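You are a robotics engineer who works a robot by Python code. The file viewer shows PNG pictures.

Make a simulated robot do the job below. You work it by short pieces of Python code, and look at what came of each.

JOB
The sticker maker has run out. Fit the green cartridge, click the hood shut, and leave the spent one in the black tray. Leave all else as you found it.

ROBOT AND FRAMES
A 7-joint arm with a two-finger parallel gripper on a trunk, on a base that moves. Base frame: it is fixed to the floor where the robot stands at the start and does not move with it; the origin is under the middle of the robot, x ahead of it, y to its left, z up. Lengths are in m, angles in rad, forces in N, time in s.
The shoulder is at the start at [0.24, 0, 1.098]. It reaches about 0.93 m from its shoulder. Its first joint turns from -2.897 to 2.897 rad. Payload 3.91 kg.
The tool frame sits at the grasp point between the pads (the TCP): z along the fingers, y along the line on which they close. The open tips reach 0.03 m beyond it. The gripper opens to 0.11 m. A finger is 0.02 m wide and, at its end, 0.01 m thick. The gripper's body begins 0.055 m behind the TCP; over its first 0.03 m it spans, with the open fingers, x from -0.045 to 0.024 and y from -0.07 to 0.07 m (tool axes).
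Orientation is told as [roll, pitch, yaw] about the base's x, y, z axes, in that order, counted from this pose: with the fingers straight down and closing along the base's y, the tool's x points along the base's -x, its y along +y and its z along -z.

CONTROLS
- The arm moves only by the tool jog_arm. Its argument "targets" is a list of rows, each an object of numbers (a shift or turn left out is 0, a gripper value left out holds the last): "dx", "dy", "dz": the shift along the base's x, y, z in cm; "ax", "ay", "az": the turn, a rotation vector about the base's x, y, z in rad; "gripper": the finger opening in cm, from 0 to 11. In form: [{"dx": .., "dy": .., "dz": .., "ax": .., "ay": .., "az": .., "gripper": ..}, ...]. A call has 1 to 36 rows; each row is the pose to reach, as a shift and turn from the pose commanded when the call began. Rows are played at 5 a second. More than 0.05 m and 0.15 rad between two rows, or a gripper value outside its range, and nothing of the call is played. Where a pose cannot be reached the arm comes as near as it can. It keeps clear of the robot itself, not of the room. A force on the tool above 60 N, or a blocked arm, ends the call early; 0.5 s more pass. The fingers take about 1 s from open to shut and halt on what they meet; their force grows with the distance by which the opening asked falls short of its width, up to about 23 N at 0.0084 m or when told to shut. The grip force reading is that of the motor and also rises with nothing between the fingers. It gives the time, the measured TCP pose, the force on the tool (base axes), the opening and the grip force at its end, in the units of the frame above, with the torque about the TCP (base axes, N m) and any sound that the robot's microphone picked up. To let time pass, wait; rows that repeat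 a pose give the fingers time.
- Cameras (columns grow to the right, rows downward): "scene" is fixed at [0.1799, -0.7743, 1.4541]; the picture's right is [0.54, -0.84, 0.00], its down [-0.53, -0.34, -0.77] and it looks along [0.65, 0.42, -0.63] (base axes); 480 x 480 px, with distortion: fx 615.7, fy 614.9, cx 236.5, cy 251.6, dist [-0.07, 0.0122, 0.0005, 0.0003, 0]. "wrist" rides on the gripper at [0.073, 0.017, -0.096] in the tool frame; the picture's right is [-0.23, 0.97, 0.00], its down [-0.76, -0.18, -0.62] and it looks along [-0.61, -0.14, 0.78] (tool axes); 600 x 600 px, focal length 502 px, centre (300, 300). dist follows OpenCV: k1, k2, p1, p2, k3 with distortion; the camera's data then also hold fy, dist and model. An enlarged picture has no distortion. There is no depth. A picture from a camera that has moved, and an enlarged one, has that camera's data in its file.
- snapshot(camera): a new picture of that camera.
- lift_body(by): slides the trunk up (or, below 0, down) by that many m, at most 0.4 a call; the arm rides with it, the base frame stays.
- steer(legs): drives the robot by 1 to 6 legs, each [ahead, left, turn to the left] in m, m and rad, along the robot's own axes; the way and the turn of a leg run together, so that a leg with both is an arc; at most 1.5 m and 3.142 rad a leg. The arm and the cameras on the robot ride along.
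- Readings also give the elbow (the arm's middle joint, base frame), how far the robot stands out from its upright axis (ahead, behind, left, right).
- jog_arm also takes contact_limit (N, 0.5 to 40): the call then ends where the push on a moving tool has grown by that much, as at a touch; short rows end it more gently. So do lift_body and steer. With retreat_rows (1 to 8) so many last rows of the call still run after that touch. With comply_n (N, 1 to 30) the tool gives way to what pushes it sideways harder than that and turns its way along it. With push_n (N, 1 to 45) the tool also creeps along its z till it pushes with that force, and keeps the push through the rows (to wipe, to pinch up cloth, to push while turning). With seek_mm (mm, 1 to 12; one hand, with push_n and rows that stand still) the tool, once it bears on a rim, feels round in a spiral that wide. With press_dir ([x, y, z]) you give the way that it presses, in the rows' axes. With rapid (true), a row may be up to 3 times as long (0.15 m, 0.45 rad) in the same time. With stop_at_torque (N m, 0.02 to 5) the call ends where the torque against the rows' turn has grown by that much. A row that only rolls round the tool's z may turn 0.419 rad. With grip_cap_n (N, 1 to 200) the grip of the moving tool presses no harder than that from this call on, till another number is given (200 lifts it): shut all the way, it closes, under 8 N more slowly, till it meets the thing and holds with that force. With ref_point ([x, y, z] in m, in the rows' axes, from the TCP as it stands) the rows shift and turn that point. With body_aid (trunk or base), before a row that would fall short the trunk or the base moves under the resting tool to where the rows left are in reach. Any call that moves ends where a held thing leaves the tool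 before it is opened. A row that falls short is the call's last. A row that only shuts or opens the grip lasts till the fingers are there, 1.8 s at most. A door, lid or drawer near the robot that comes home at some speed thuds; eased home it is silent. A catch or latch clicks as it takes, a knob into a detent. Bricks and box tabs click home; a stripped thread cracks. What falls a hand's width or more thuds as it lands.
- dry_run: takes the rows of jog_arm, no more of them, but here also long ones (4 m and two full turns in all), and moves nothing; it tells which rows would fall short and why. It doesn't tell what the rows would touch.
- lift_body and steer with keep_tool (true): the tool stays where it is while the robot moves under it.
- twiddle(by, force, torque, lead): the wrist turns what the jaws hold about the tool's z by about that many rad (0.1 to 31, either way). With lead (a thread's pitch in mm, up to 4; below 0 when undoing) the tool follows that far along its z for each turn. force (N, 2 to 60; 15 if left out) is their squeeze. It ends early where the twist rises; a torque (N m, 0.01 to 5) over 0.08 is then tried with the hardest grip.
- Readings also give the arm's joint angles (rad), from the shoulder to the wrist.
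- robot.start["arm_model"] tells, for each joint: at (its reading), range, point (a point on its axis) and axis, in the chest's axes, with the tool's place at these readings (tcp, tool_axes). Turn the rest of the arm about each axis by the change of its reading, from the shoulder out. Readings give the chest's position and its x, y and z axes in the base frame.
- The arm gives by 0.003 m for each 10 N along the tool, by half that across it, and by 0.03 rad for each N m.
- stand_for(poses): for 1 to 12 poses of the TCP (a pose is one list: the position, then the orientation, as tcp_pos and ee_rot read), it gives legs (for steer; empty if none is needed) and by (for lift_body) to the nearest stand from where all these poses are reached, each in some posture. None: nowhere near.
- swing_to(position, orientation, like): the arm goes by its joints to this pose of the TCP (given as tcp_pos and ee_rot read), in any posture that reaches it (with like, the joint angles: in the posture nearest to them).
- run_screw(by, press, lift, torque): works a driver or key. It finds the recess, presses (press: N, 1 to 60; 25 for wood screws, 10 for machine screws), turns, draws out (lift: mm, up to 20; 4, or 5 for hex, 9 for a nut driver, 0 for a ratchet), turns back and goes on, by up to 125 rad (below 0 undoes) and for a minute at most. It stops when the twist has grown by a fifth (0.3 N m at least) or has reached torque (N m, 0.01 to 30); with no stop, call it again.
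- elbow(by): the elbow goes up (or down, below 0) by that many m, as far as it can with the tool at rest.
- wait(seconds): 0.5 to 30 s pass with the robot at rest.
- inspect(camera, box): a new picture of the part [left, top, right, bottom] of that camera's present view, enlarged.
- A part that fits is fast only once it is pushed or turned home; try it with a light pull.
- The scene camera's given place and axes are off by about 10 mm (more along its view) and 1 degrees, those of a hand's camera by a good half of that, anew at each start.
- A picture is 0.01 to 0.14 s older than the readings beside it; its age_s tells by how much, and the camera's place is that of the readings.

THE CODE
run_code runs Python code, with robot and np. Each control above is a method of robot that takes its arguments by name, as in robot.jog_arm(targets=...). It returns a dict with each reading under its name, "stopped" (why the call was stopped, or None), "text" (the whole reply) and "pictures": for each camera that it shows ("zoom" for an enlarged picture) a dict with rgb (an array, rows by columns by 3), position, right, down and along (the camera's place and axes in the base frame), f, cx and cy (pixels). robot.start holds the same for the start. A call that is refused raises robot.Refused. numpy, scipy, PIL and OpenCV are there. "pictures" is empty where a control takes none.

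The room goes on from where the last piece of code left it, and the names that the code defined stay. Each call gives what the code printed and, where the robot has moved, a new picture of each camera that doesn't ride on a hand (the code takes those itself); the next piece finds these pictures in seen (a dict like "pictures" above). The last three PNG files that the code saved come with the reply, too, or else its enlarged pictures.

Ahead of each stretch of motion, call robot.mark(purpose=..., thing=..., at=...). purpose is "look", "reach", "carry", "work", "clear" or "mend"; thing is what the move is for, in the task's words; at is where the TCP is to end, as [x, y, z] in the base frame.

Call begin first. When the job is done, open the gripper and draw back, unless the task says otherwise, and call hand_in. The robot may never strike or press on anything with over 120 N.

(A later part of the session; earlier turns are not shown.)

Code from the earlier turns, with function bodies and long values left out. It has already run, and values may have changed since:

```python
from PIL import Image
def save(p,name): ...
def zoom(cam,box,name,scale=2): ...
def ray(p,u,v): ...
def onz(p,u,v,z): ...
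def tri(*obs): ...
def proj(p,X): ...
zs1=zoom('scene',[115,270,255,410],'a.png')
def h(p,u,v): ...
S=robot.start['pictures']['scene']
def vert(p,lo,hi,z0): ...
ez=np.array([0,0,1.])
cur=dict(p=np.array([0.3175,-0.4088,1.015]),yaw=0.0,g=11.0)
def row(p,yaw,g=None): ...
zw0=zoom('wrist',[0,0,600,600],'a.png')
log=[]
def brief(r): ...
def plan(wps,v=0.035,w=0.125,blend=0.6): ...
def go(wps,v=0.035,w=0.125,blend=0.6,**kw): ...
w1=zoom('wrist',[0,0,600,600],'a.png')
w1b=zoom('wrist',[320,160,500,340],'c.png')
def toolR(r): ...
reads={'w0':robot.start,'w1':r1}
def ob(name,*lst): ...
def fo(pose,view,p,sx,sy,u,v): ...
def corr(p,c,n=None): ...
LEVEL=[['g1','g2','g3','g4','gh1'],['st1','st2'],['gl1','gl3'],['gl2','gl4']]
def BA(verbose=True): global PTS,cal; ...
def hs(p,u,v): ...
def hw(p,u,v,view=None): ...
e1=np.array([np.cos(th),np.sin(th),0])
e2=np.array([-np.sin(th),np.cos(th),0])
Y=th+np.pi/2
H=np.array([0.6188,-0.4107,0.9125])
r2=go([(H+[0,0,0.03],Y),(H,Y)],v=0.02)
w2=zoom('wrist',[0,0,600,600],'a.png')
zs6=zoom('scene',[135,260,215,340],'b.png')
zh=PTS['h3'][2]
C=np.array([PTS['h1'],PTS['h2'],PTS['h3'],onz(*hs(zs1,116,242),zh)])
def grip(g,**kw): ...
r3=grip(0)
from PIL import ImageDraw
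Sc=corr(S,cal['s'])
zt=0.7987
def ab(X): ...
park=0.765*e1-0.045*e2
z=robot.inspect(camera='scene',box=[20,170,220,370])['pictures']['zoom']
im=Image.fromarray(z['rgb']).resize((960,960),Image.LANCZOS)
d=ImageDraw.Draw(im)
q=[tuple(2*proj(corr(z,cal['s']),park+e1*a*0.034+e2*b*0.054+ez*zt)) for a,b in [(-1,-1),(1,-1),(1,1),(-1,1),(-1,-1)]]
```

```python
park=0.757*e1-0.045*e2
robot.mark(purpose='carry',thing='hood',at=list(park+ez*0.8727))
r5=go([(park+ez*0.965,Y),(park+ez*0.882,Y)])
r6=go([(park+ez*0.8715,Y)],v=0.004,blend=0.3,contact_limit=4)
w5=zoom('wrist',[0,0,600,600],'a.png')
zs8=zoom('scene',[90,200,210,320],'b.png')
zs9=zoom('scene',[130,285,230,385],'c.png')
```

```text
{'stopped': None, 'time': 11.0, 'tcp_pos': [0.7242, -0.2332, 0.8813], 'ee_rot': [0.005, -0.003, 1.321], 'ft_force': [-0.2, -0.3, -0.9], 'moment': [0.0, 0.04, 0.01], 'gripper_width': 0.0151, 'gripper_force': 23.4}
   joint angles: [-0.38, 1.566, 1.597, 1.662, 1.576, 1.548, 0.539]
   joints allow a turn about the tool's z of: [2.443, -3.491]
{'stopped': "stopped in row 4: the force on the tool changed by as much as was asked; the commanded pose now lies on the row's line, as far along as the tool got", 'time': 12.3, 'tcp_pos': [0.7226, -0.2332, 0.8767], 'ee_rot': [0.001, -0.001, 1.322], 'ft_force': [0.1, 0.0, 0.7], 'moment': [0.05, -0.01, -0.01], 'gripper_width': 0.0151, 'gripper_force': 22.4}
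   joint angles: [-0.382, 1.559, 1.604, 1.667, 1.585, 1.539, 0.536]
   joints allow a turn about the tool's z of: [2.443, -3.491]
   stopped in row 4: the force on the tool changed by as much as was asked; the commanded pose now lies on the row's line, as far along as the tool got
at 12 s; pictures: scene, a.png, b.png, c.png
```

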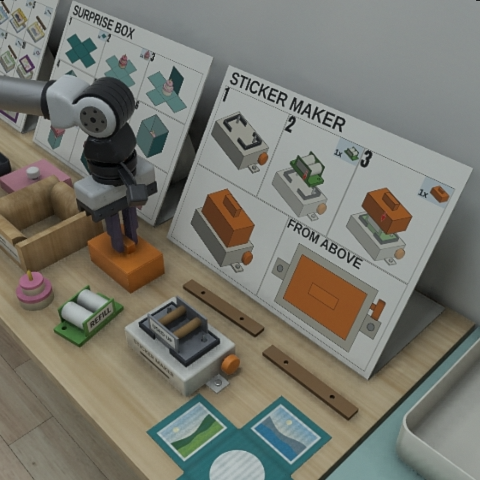

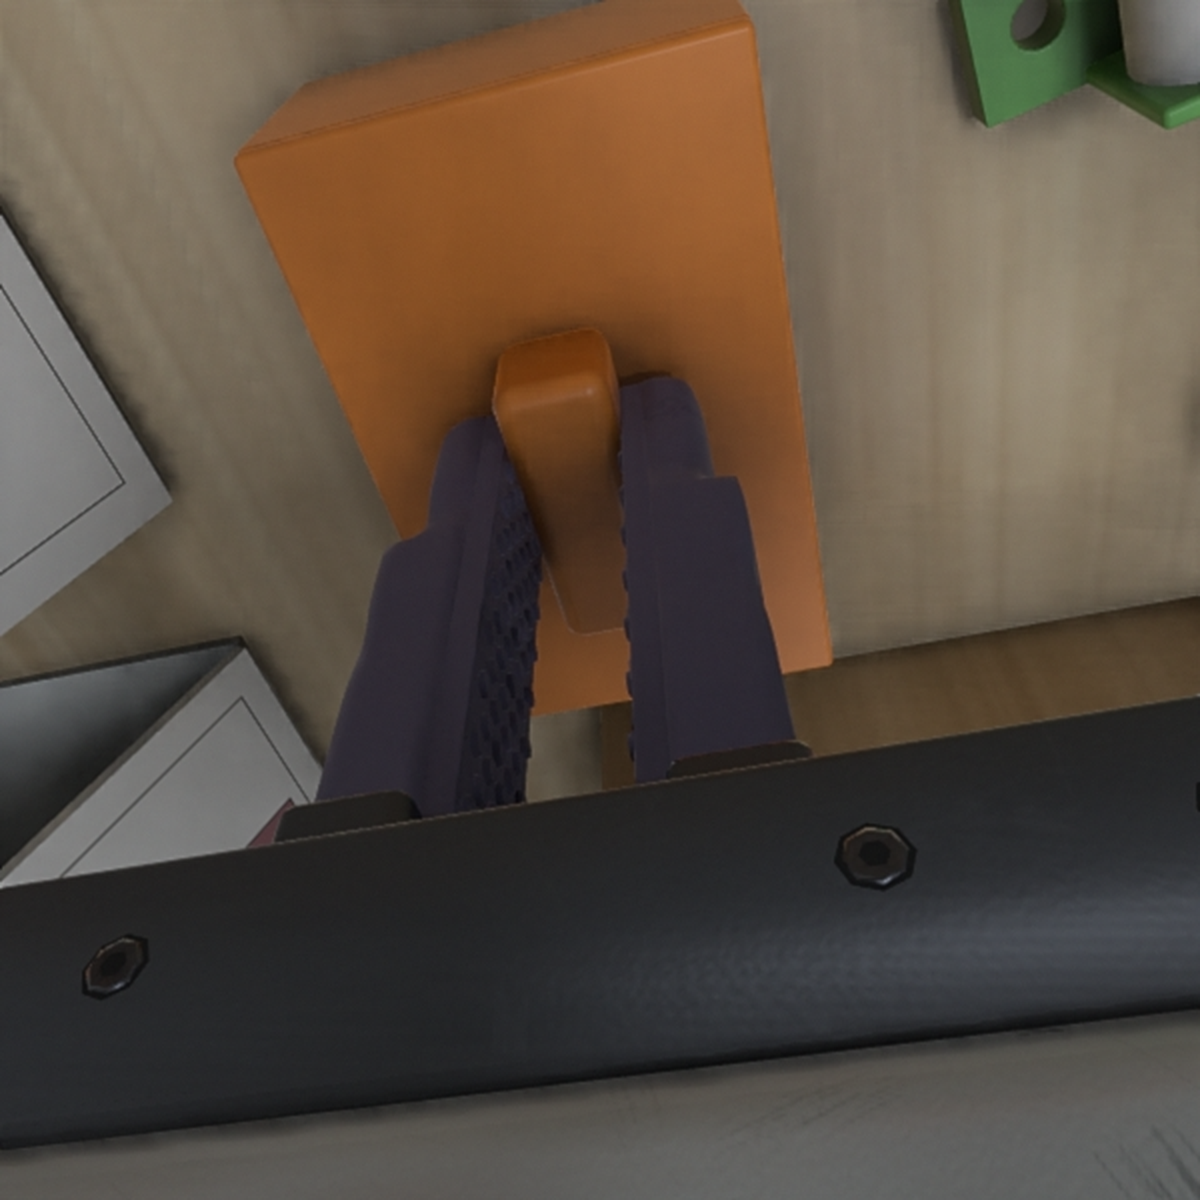

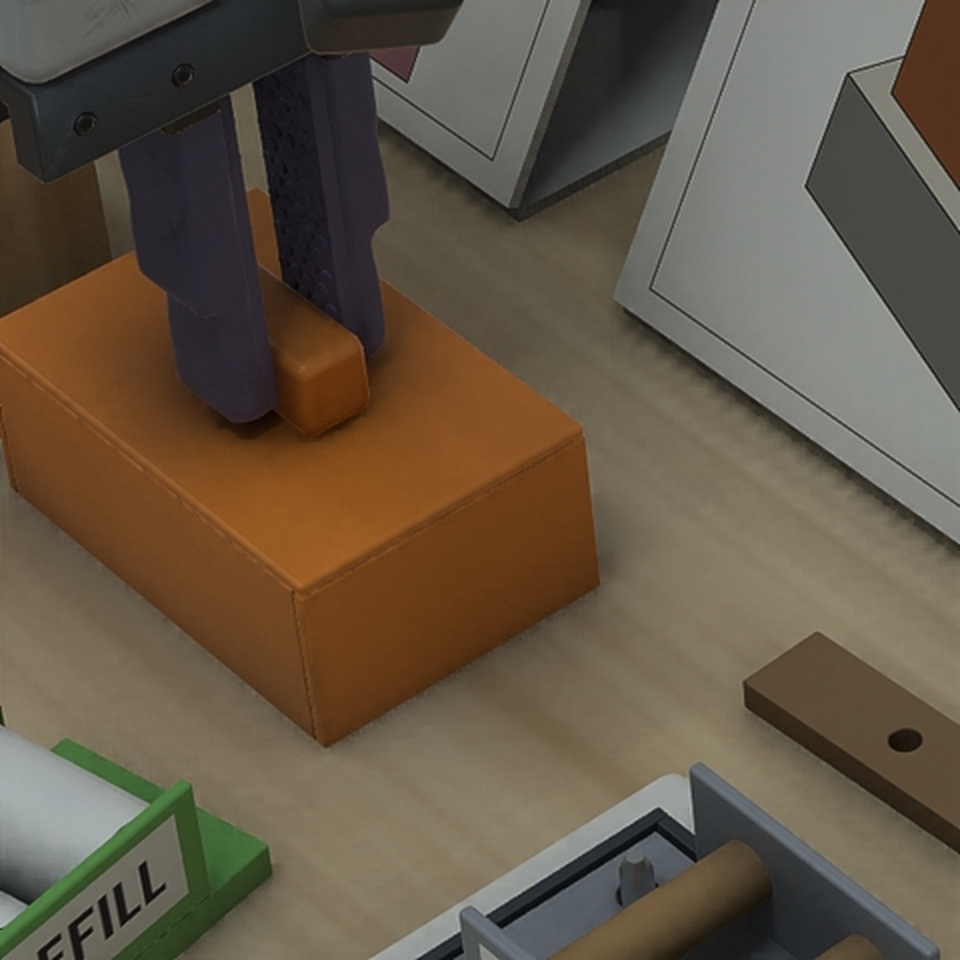

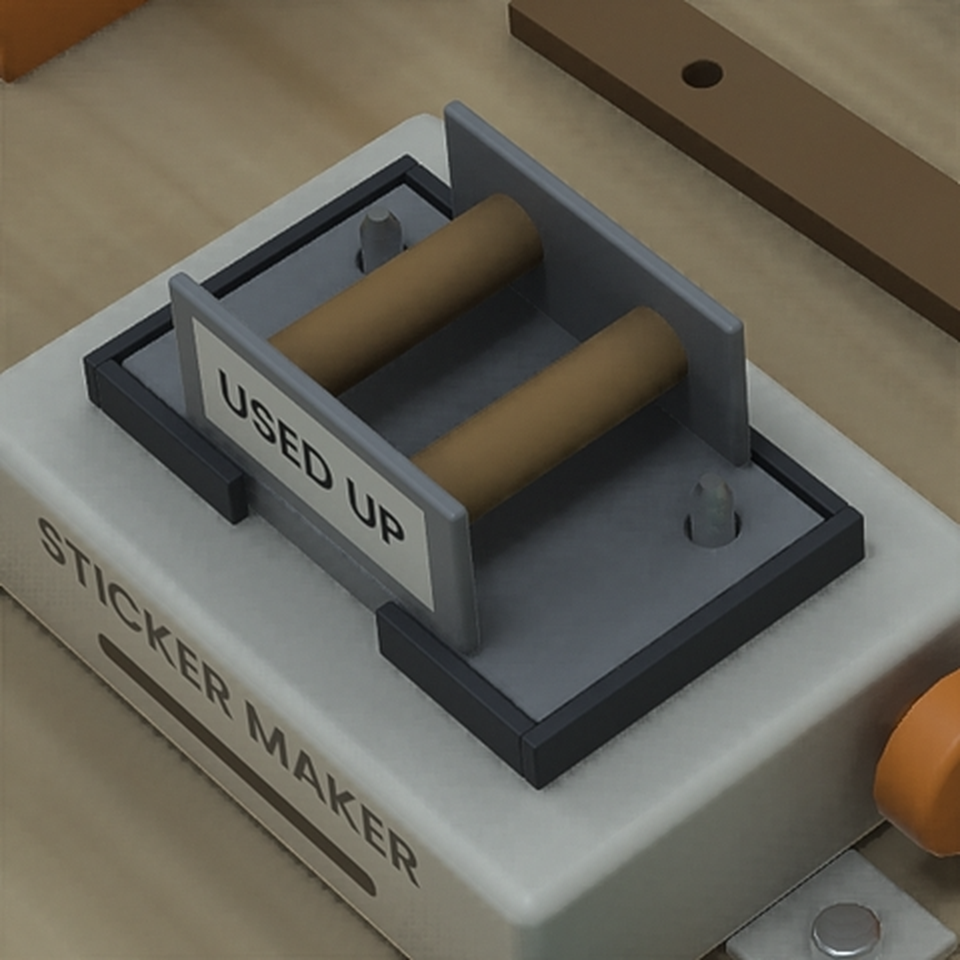

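```python
reads['w5']=r6
ob('p1',('s',zs8,301,587),('w5',w5,754,17)); ob('p2',('s',zs8,584,428),('w5',w5,234,157)); ob('pb2',('s',zs8,600,584),('w5',w5,305,84))
ob('bd1',('s',zs8,651,288),('w5',w5,124,483)); ob('bd2',('s',zs8,492,160),('w5',w5,242,697))
ob('g3',('w5',w5,986,127))
LEVEL+= [['p1','p2'],['bd1','bd2']]
BA()
def vert2(p,lo,hi,z0):
    X=onz(*hs(p,*lo),z0); o,d=ray(*hs(p,*hi)); t=((X-o)[:2]@d[:2])/(d[:2]@d[:2]); return X,(o+t*d)
print(vert2(zs8,(301,587),(326,747),PTS['p1'][2]))
print(vert2(zs1,(473,541),(485,688),PTS['h1'][2]))
print(vert2(zs9,(537,790),(534,744),0.837))
W=np.array([onz(*hs(zs9,*q),0.846) for q in [(534,744),(864,516),(408,154),(83,359)]]);print(W,W.mean(0))
T=np.array([onz(*hs(zs9,*q),0.873) for q in [(454,523),(745,322),(455,98),(167,279)]]);print(T,T.mean(0))
```

```text
cost 36.26884663162262 205 max 3.4109005009882924 123
scene [-0.0022  0.0007  0.003  -0.0082  0.0152  0.0112] [0.002  0.0024 0.0025 0.0028 0.0025 0.0025]
wrist [ 0.0043 -0.0002 -0.0076 -0.006  -0.0046  0.0042] [0.0004 0.0008 0.001  0.0025 0.0023 0.0023]
finger [0.0003 0.0009 0.0001] [0.0001 0.0002 0.001 ]
{'w0': array([ 0.    , -0.0003, -0.    , -0.0003, -0.    , -0.0005]), 'w1': array([-0.0002,  0.0001, -0.0001,  0.0003, -0.0004, -0.0007]), 'w2': array([ 0.0002,  0.0001, -0.    ,  0.0006,  0.0002,  0.0011]), 'w5': array([0.    , 0.0001, 0.0002, 0.0001, 0.0002, 0.0001])}
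bd1 [ 0.8133 -0.2528  0.8108]
bd2 [ 0.8315 -0.1966  0.8108]
c1 [ 0.577  -0.4709  0.7991]
c2 [ 0.4939 -0.448   0.7989]
c3 [ 0.5154 -0.4776  0.7998]
c4 [ 0.4848 -0.5118  0.7997]
c5 [ 0.5512 -0.5301  0.8   ]
g1 [ 0.5531 -0.2842  0.8065]
g2 [ 0.6448 -0.2882  0.8065]
g3 [ 0.6472 -0.2368  0.8065]
g4 [ 0.5554 -0.2328  0.8064]
gh1 [ 0.5647 -0.2449  0.8064]
gl1 [ 0.5737 -0.2855  0.8318]
gl2 [ 0.5739 -0.2854  0.8117]
gl3 [ 0.6238 -0.2877  0.8318]
gl4 [ 0.6239 -0.2878  0.8117]
h1 [ 0.5733 -0.4541  0.8786]
h2 [ 0.6382 -0.4709  0.8785]
h3 [ 0.6651 -0.3672  0.8785]
hb2 [ 0.6381 -0.4711  0.8386]
p1 [ 0.6759 -0.2754  0.8412]
p2 [ 0.7411 -0.2921  0.8411]
pb2 [ 0.7412 -0.2922  0.8002]
s1 [ 0.5852 -0.369   0.8104]
s2 [ 0.5697 -0.4271  0.8105]
st1 [ 0.7298 -0.3738  0.8079]
st2 [ 0.7137 -0.4522  0.8079]
(array([ 0.676 , -0.2754,  0.8412]), array([ 0.6762, -0.2755,  0.7999]))
(array([ 0.5734, -0.4537,  0.8786]), array([ 0.5734, -0.4537,  0.8375]))
(array([ 0.5783, -0.4508,  0.837 ]), array([ 0.5784, -0.4509,  0.8464]))
[[ 0.5786 -0.4506  0.846 ]
 [ 0.6356 -0.466   0.846 ]
 [ 0.6601 -0.3702  0.846 ]
 [ 0.6023 -0.3556  0.846 ]] [ 0.6192 -0.4106  0.846 ]
[[ 0.5859 -0.4344  0.873 ]
 [ 0.6364 -0.4466  0.873 ]
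 [ 0.6514 -0.3871  0.873 ]
 [ 0.6014 -0.3745  0.873 ]] [ 0.6188 -0.4106  0.873 ]
at 12 s; pictures: none, as the robot has not moved
```

```python
cur['p']=park+ez*0.877; PK=cur['p'].copy()
robot.mark(purpose='clear',thing='hood',at=list(PK))
grip(4.0)
Cg=np.array([H[0],H[1]+0.0005,0.879])
robot.mark(purpose='reach',thing='spent cartridge',at=list(Cg))
r7=go([(park+ez*0.935,Y,5.5),([Cg[0],Cg[1],0.945],Y,7.6),([Cg[0],Cg[1],0.915],Y,7.6),(Cg,Y,7.6)],v=0.028)
reads['w7']=r7
w7=zoom('wrist',[0,0,600,600],'a.png')
zs10=zoom('scene',[130,285,230,385],'c.png')
```

```text
{'stopped': None, 'time': 13.1, 'tcp_pos': [0.7227, -0.2332, 0.8767], 'ee_rot': [0.001, -0.003, 1.322], 'ft_force': [0.6, -0.5, -0.5], 'moment': [-0.03, 0.03, -0.02], 'gripper_width': 0.0398, 'gripper_force': 0.0}
   mean force: [-0.11, -0.33, 0.29]
   joint angles: [-0.382, 1.559, 1.604, 1.667, 1.585, 1.539, 0.536]
   joints allow a turn about the tool's z of: [2.443, -3.491]
{'stopped': None, 'time': 16.3, 'tcp_pos': [0.6197, -0.4126, 0.8798], 'ee_rot': [0.001, -0.003, 1.322], 'ft_force': [0.7, -0.4, -0.1], 'moment': [0.01, 0.0, -0.01], 'gripper_width': 0.074, 'gripper_force': 0.1}
   joint angles: [0.045, 1.574, 1.611, 1.564, 1.567, 1.534, 0.209]
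   joints allow a turn about the tool's z of: [2.793, -3.142]
at 16 s; pictures: scene, a.png, c.png
```

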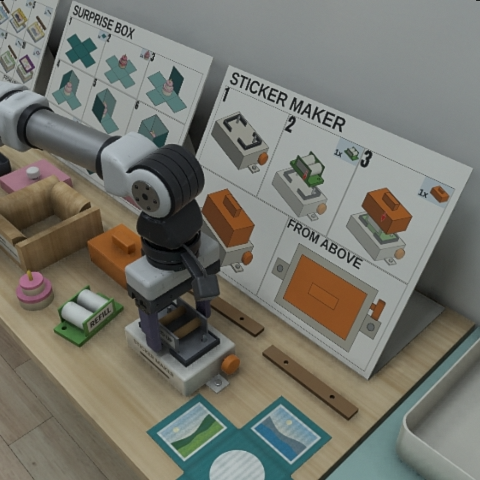

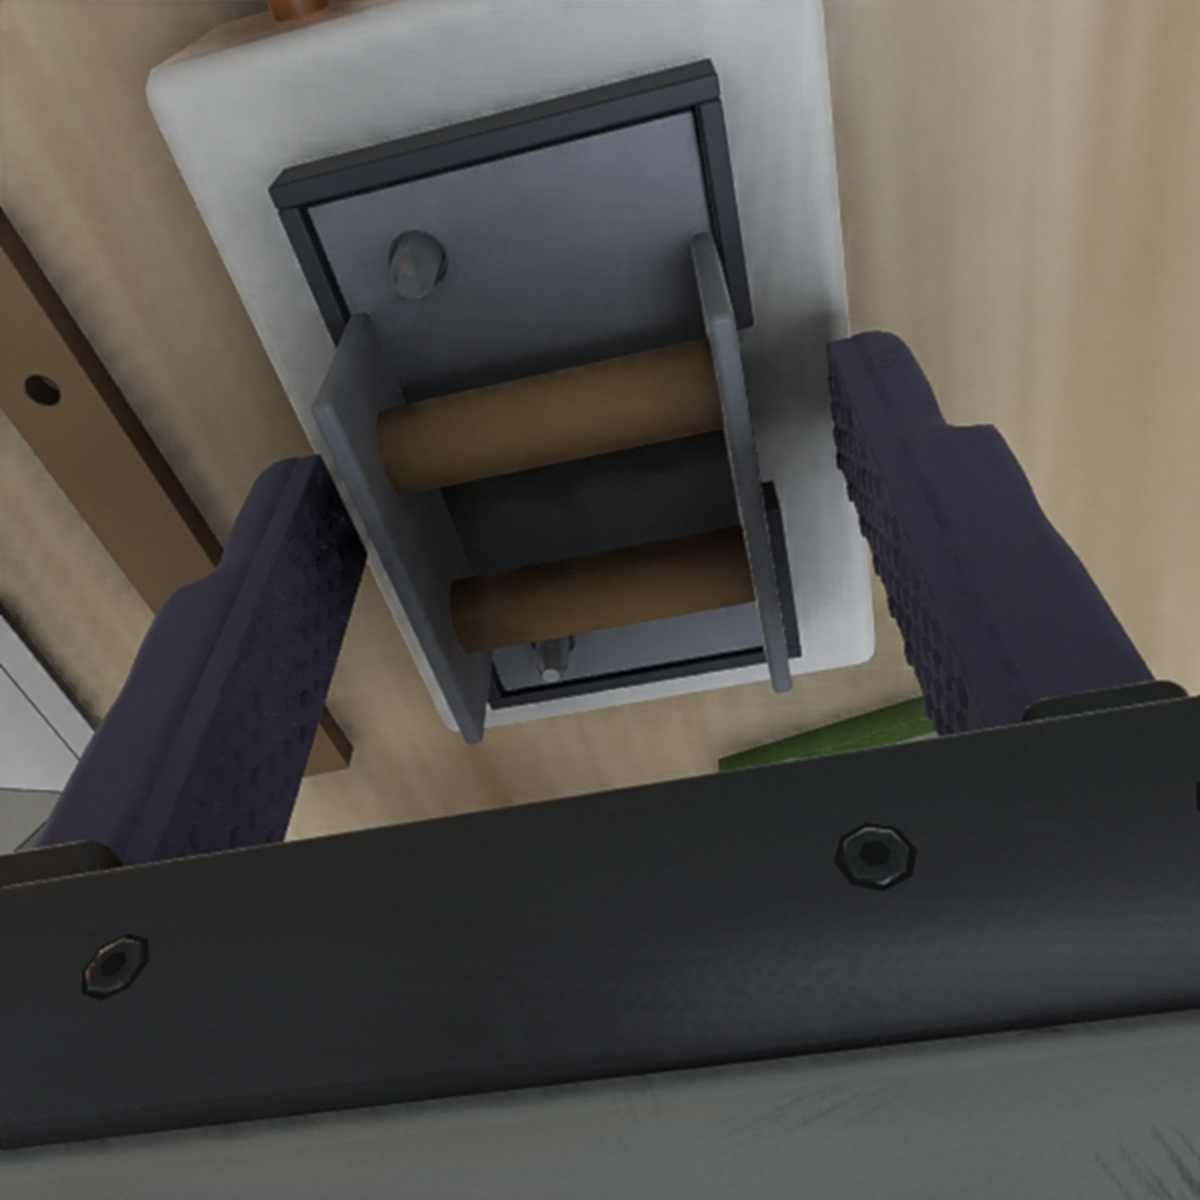

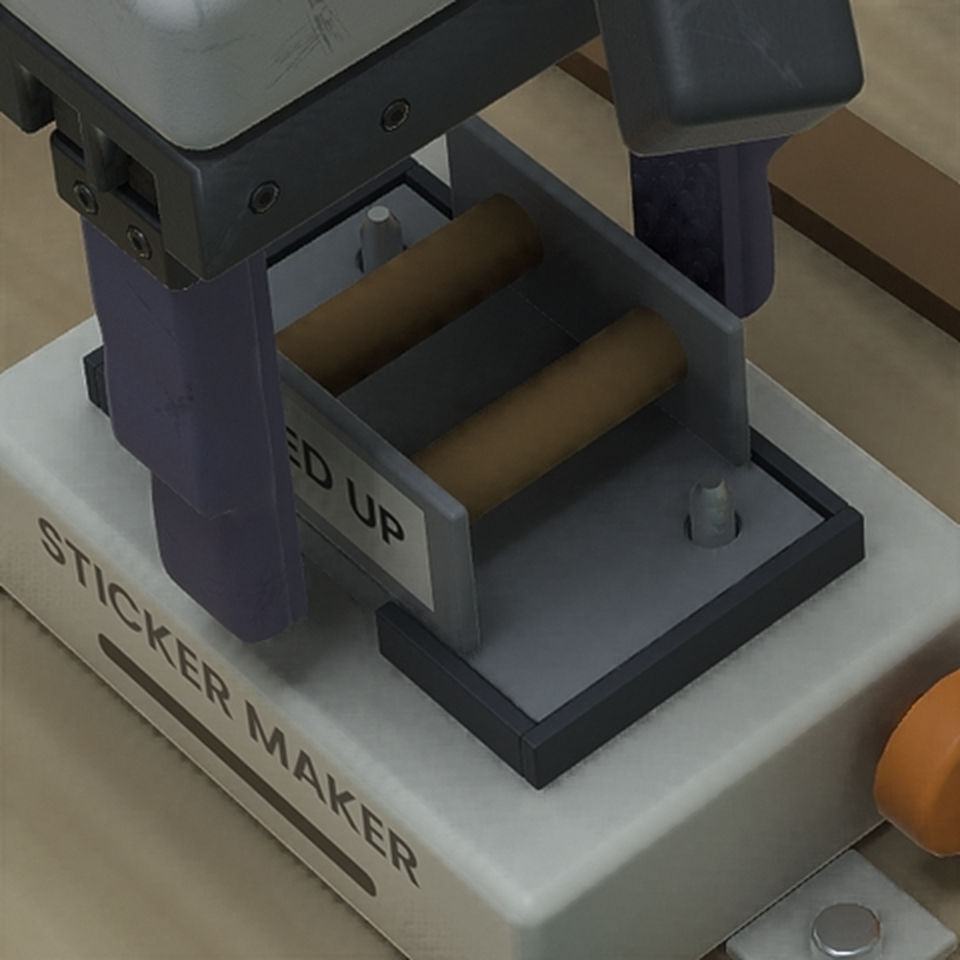

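```python
r8=grip(0); reads['w8']=r8
w8=zoom('wrist',[0,0,600,600],'a.png')
w8b=zoom('wrist',[120,10,400,290],'w8b.png')
w8c=zoom('wrist',[220,220,420,420],'w8c.png')
if 0.047<r8['gripper_width']<0.056:
    robot.mark(purpose='work',thing='spent cartridge',at=list(Cg+[0,0,0.05]))
    r9=robot.jog_arm(targets=[dict(dz=z) for z in [0.2,0.5,0.9,1.5,2.3,3.3,4.3,5.0]]);brief(r9)
    if r9['stopped'] is None: cur['p']=Cg+[0,0,0.05]
    w9=zoom('wrist',[0,0,600,600],'b.png')
    zs11=zoom('scene',[120,270,240,390],'c.png')
```

```text
{'stopped': None, 'time': 18.1, 'tcp_pos': [0.62, -0.4128, 0.8794], 'ee_rot': [-0.001, -0.003, 1.322], 'ft_force': [0.4, 0.3, 0.0], 'moment': [0.05, -0.02, -0.02], 'gripper_width': 0.0511, 'gripper_force': 23.2}
   mean force: [0.11, -0.04, 0.12]
   joint angles: [0.047, 1.574, 1.613, 1.564, 1.567, 1.532, 0.211]
   joints allow a turn about the tool's z of: [2.793, -3.142]
{'stopped': None, 'time': 20.1, 'tcp_pos': [0.6197, -0.4104, 0.9287], 'ee_rot': [-0.001, -0.002, 1.322], 'ft_force': [0.6, 0.3, -0.8], 'moment': [0.01, 0.0, 0.0], 'gripper_width': 0.0511, 'gripper_force': 23.7}
   joint angles: [0.04, 1.639, 1.552, 1.566, 1.503, 1.593, 0.215]
   joints allow a turn about the tool's z of: [2.793, -3.142]
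at 20 s; pictures: scene, w8c.png, b.png, c.png
```

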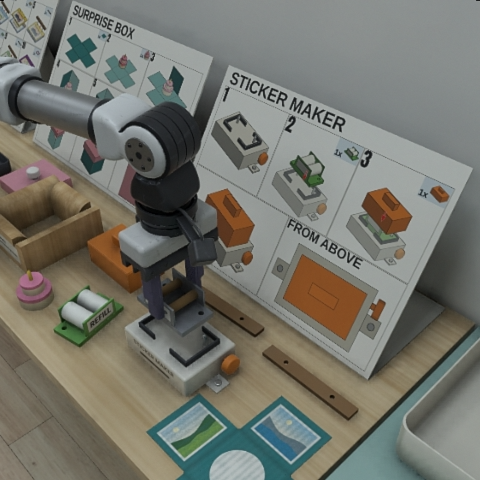

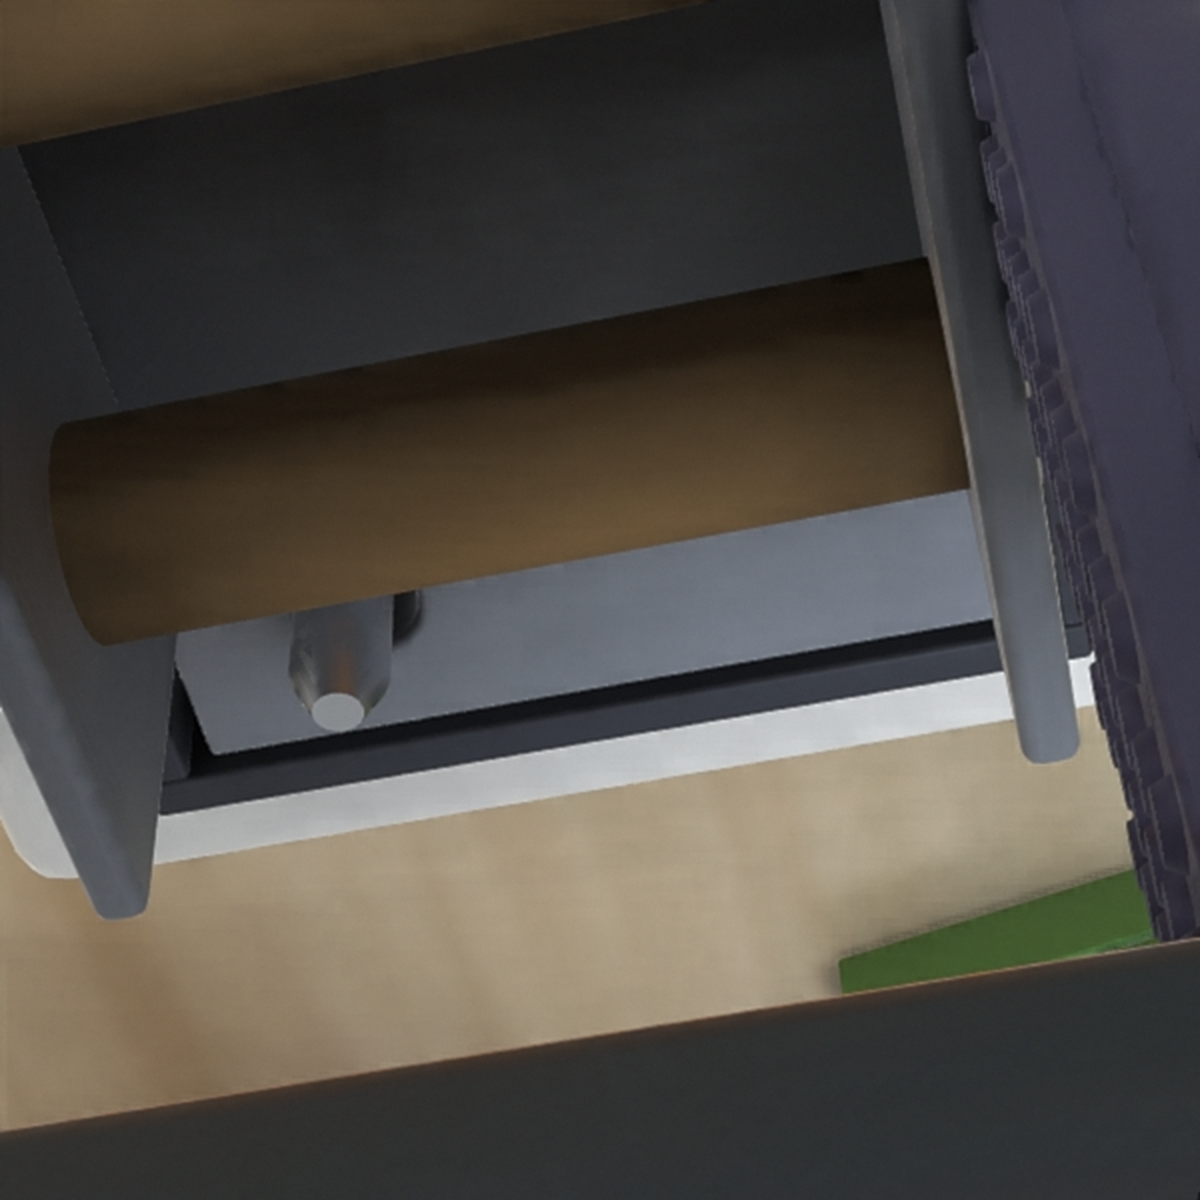

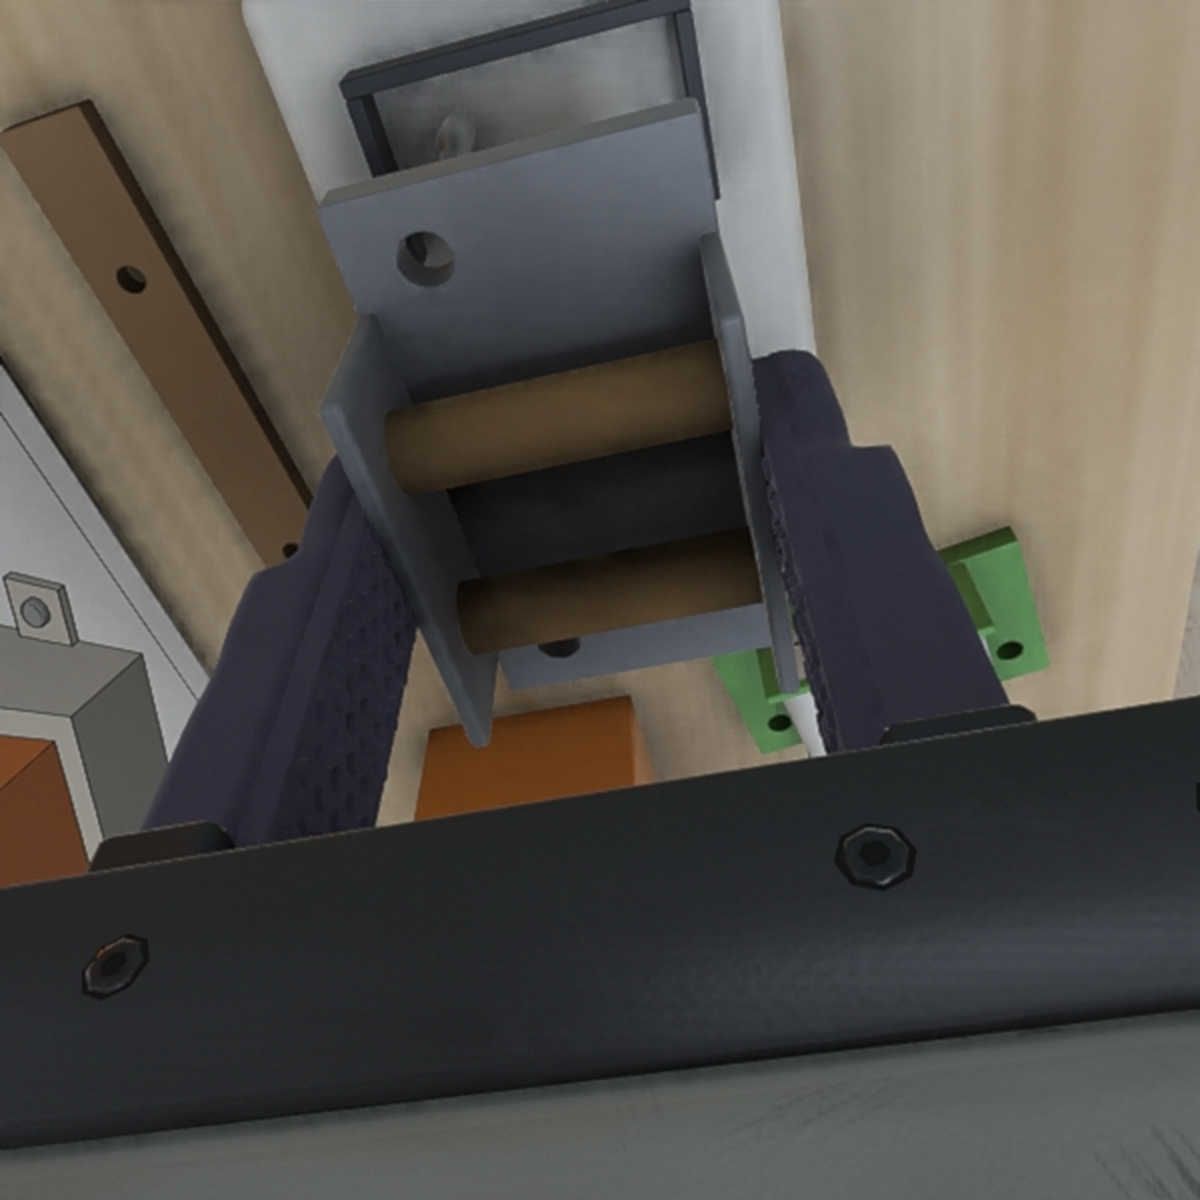

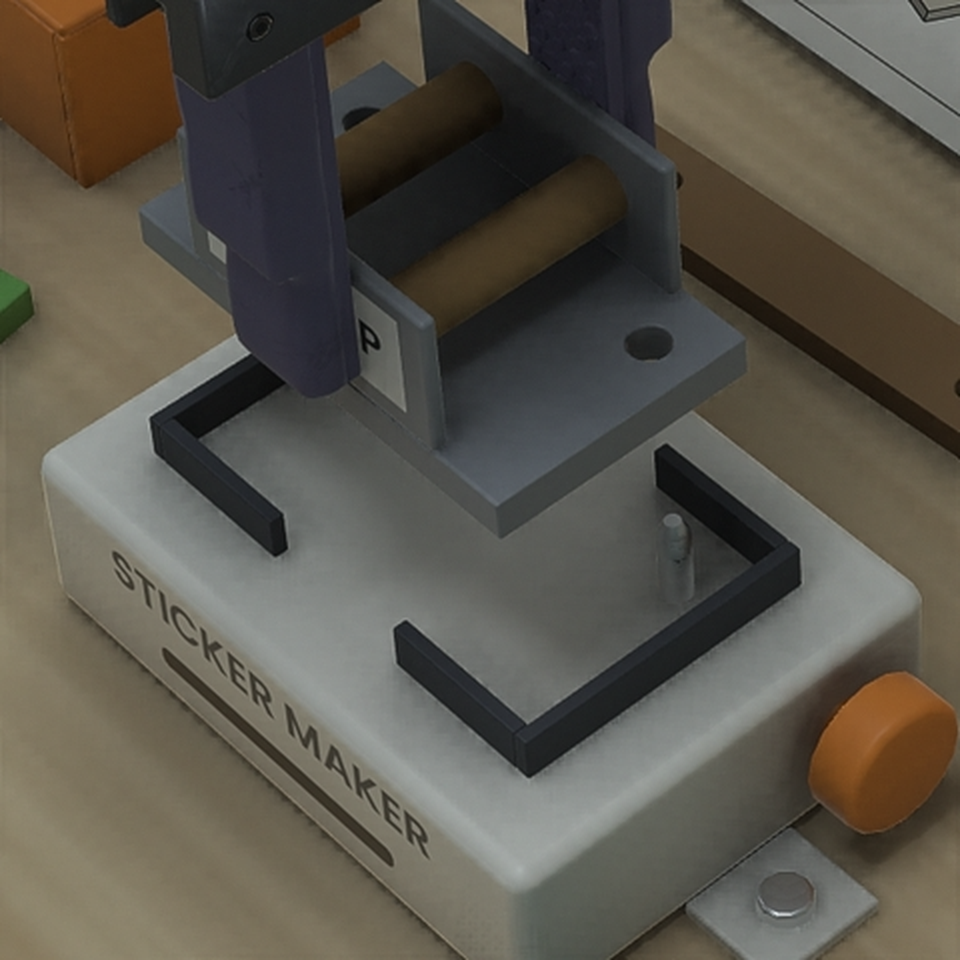

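```python
reads['w9']=r9
w9b=zoom('wrist',[120,10,400,290],'w9b.png')
A=0.705*e1+0.42*e2+ez*0.99; print(A)
wps=[([Cg[0]+0.012,Cg[1]+0.04,0.985],Y),(A,Y)]
R=plan(wps,v=0.045); print(len(R)); dr=robot.dry_run(targets=[row(q[:3],q[3]) for q in R]);print(dr['text'])
if 'every row' in dr['text']:
    robot.mark(purpose='carry',thing='spent cartridge',at=list(A))
    r10=go(wps,v=0.045); reads['w10']=r10
    w10=zoom('wrist',[0,0,600,600],'a.png')
    zs12=zoom('scene',[0,120,80,200],'b.png')
    zs13=zoom('scene',[130,285,230,385],'c.png')
```

```text
[0.7877 0.2301 0.99  ]
18
every row is in reach
{'stopped': None, 'time': 24.1, 'tcp_pos': [0.7873, 0.2299, 0.9895], 'ee_rot': [-0.001, -0.001, 1.321], 'ft_force': [-0.4, -0.9, -0.4], 'moment': [-0.01, 0.01, 0.01], 'gripper_width': 0.0511, 'gripper_force': 22.9}
   joint angles: [-1.089, 1.679, 1.452, 1.374, 1.487, 1.707, 1.525]
   joints allow a turn about the tool's z of: [1.396, -4.538]
at 24 s; pictures: scene, a.png, b.png, c.png
```

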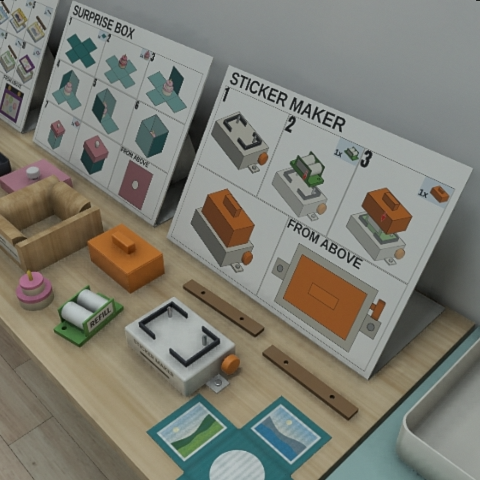

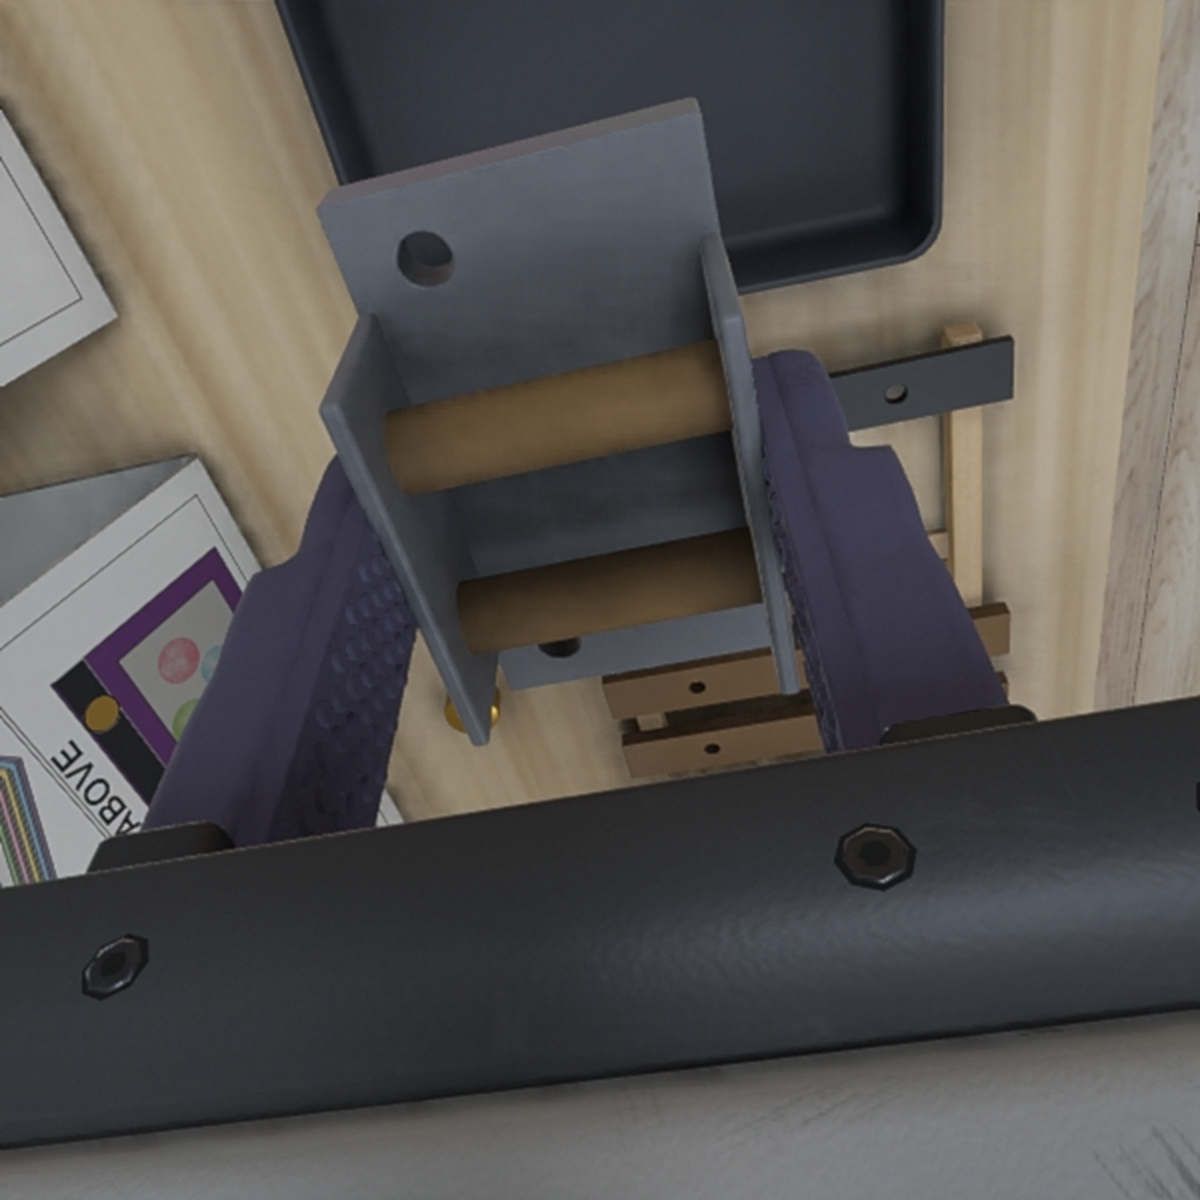

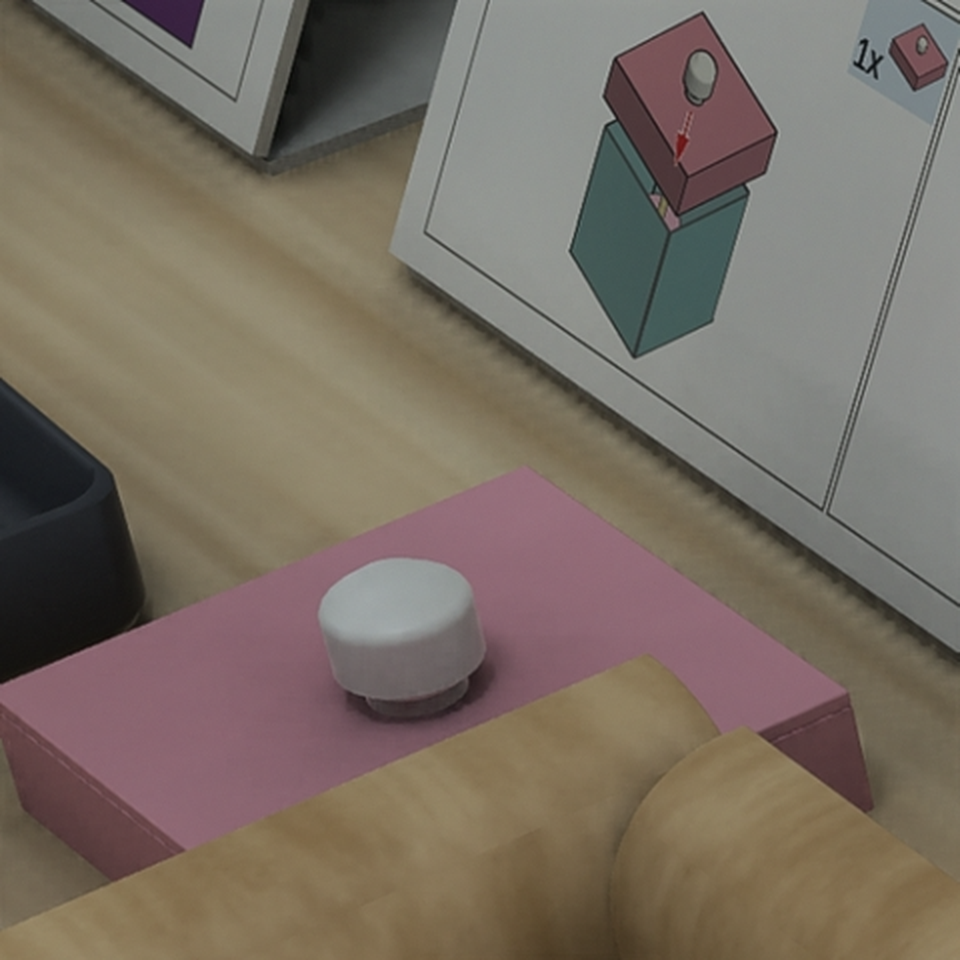

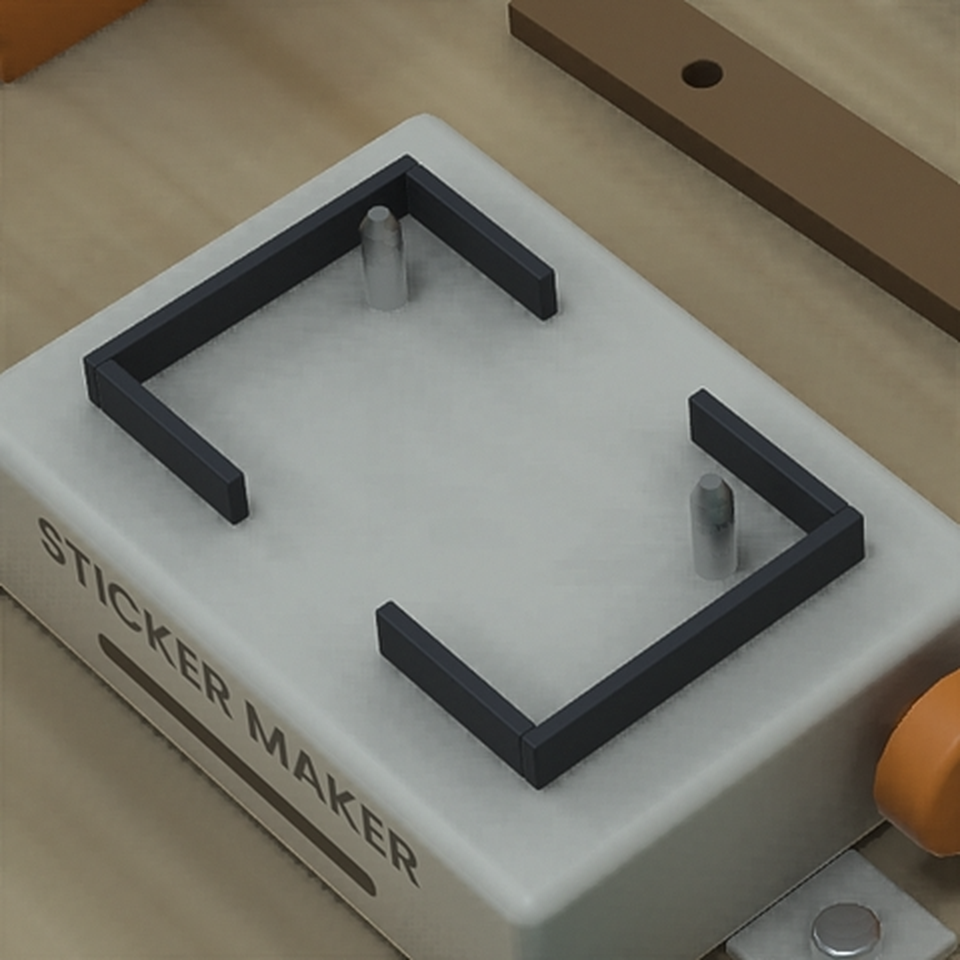

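```python
ob('bd3',('s',zs12,425,233),('w10',w10,82,299)); ob('bd4',('s',zs12,236,101),('w10',w10,195,493)); ob('bd5',('s',zs12,192,48),('w10',w10,215,546))
ob('k1',('s',zs13,534,744),('w7',w7,717,74)); ob('k2',('s',zs13,864,516),('w7',w7,268,190),('w9',w9,340,84)); ob('pin2',('s',zs13,378,213),('w7',w7,550,675),('w8',w8c,338,711))
ob('st2',('w7',w7,42,390),('w9',w9,131,279)); ob('gh1',('w9',w9,1009,650)); ob('g4',('w9',w9,1049,666)); ob('g3',('w9',w9,763,754))
ob('gh2',('w9',w9,779,722),('w1',w1b,331,928),('w5',w5,1038,20))
ob('uh',('s',zs11,648,343),('w9',w9,426,258)); ob('u1',('s',zs11,498,507),('w9',w9,700,111)); ob('u2',('s',zs11,746,339),('w9',w9,317,209)); ob('u3',('s',zs11,384,61),('w9',w9,511,690))
LEVEL[-1]+=['bd3','bd4']; LEVEL.append(['k1','k2']); LEVEL[0].append('gh2')
BA()
lo,hi=vert2(zs12,(143,618),(112,485),0.80);print(lo,hi)
for zr in (0.825,0.83):
    print(zr,[ab(onz(*hs(zs12,*q),zr)) for q in [(0,380),(100,462),(0,540),(85,505)]])
    print([ab(onz(*hw(w10,*q,'w10'),zr)) for q in [(275,0),(338,183),(945,0),(941,220),(905,262),(742,294)]])
```

```text
cost 43.54132138649518 294 max 3.0765407759854133 195
scene [-0.002   0.0014  0.0024 -0.0077  0.0151  0.0148] [0.0016 0.0021 0.0022 0.0024 0.002  0.0017]
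wrist [ 0.0041 -0.0001 -0.0081 -0.0058 -0.0039  0.0072] [0.0004 0.0007 0.001  0.0021 0.0022 0.0017]
finger [0.0004 0.001  0.0001] [0.0001 0.0002 0.001 ]
{'w0': array([-0.0002, -0.0002, -0.0001, -0.0001,  0.0003, -0.0005]), 'w1': array([-0.0002,  0.0002, -0.0002,  0.0009, -0.0004, -0.0006]), 'w10': array([-0.0002, -0.0001, -0.0001, -0.0001,  0.0003, -0.    ]), 'w2': array([-0.0001,  0.0004, -0.0001,  0.001 ,  0.0004,  0.001 ]), 'w5': array([0.    , 0.0002, 0.0004, 0.0003, 0.    , 0.0003]), 'w7': array([ 0.0005, -0.0001,  0.0002, -0.0001, -0.0004, -0.0001]), 'w8': array([ 0.0004, -0.    ,  0.0002,  0.    , -0.0002, -0.0002]), 'w9': array([-0.0002, -0.0004, -0.0002, -0.0007,  0.    , -0.0003])}
bd1 [ 0.8136 -0.2527  0.8106]
bd2 [ 0.8321 -0.1963  0.8106]
bd3 [0.9326 0.1921 0.8106]
bd4 [0.9498 0.2585 0.8106]
bd5 [0.9571 0.2774 0.8129]
c1 [ 0.5762 -0.4706  0.7994]
c2 [ 0.4932 -0.4476  0.7994]
c3 [ 0.5146 -0.4772  0.8002]
c4 [ 0.484  -0.5114  0.8   ]
c5 [ 0.5504 -0.5298  0.8001]
g1 [ 0.5528 -0.284   0.8072]
g2 [ 0.6444 -0.2881  0.8072]
g3 [ 0.6469 -0.2366  0.8072]
g4 [ 0.5552 -0.2324  0.8071]
gh1 [ 0.5645 -0.2446  0.8072]
gh2 [ 0.6365 -0.2481  0.8072]
gl1 [ 0.5735 -0.2852  0.8324]
gl2 [ 0.5736 -0.2851  0.8123]
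gl3 [ 0.6235 -0.2876  0.8324]
gl4 [ 0.6236 -0.2876  0.8123]
h1 [ 0.5729 -0.4538  0.8785]
h2 [ 0.6378 -0.4709  0.8784]
h3 [ 0.6651 -0.367   0.8785]
hb2 [ 0.6376 -0.471   0.8384]
k1 [ 0.578  -0.4505  0.8459]
k2 [ 0.6352 -0.4654  0.8458]
p1 [ 0.6757 -0.2753  0.8416]
p2 [ 0.741  -0.2922  0.8415]
pb2 [ 0.741  -0.2922  0.8006]
pin2 [ 0.6421 -0.3783  0.8531]
s1 [ 0.5846 -0.3688  0.811 ]
s2 [ 0.569  -0.4269  0.811 ]
st1 [ 0.7296 -0.3737  0.8077]
st2 [ 0.7133 -0.4521  0.8077]
u1 [ 0.5826 -0.4452  0.8931]
u2 [ 0.6328 -0.4581  0.8932]
u3 [ 0.6565 -0.3688  0.8925]
uh [ 0.6233 -0.4459  0.894 ]
[0.8256 0.1516 0.8   ] [0.8264 0.1511 0.8258]
0.825 [array([0.7657, 0.3994, 0.825 ]), array([0.7649, 0.3627, 0.825 ]), array([0.741 , 0.3515, 0.825 ]), array([0.7564, 0.3518, 0.825 ])]
[array([0.7636, 0.3619, 0.825 ]), array([0.7654, 0.4033, 0.825 ]), array([0.6131, 0.398 , 0.825 ]), array([0.6153, 0.4489, 0.825 ]), array([0.625, 0.458, 0.825]), array([0.6689, 0.4566, 0.825 ])]
0.83 [array([0.7625, 0.3906, 0.83  ]), array([0.7617, 0.3542, 0.83  ]), array([0.738 , 0.3431, 0.83  ]), array([0.7533, 0.3434, 0.83  ])]
[array([0.7621, 0.3616, 0.83  ]), array([0.7638, 0.4022, 0.83  ]), array([0.6144, 0.397 , 0.83  ]), array([0.6165, 0.4469, 0.83  ]), array([0.626 , 0.4559, 0.83  ]), array([0.6692, 0.4545, 0.83  ])]
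at 24 s; pictures: none, as the robot has not moved
```

```python
T0=0.689*e1+0.404*e2; YT=Y+np.radians(88)
wps=[(T0+ez*0.90,YT),(T0+ez*0.855,YT)]
R=plan(wps,v=0.03); print(len(R)); dr=robot.dry_run(targets=[row(q[:3],q[3]) for q in R]);print(dr['text'])
if 'every row' in dr['text']:
    robot.mark(purpose='carry',thing='spent cartridge',at=list(T0+ez*0.846))
    r11=go(wps,v=0.03)
    if r11['stopped'] is None: r12=go([(T0+ez*0.841,YT)],v=0.004,blend=0.3,contact_limit=4)
    w12=zoom('wrist',[0,0,600,600],'a.png')
```

```text
16
every row is in reach
{'stopped': None, 'time': 27.8, 'tcp_pos': [0.7679, 0.2189, 0.8542], 'ee_rot': [0.002, -0.005, 2.855], 'ft_force': [0.6, -0.9, -0.5], 'moment': [-0.01, -0.02, 0.0], 'gripper_width': 0.0511, 'gripper_force': 22.9}
   joint angles: [-1.145, 1.525, 1.62, 1.501, 1.611, 1.524, -0.073]
   joints allow a turn about the tool's z of: [2.967, -2.967]
{'stopped': "stopped in row 5: the force on the tool changed by as much as was asked; the commanded pose now lies on the row's line, as far along as the tool got", 'time': 29.3, 'tcp_pos': [0.7692, 0.2182, 0.847], 'ee_rot': [0.002, -0.005, 2.855], 'ft_force': [0.1, 0.2, -0.5], 'moment': [0.02, 0.01, 0.01], 'gripper_width': 0.0511, 'gripper_force': 23.3}
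   joint angles: [-1.143, 1.517, 1.63, 1.499, 1.62, 1.511, -0.073]
   joints allow a turn about the tool's z of: [2.967, -2.967]
   stopped in row 5: the force on the tool changed by as much as was asked; the commanded pose now lies on the row's line, as far along as the tool got
at 29 s; pictures: scene, a.png
```

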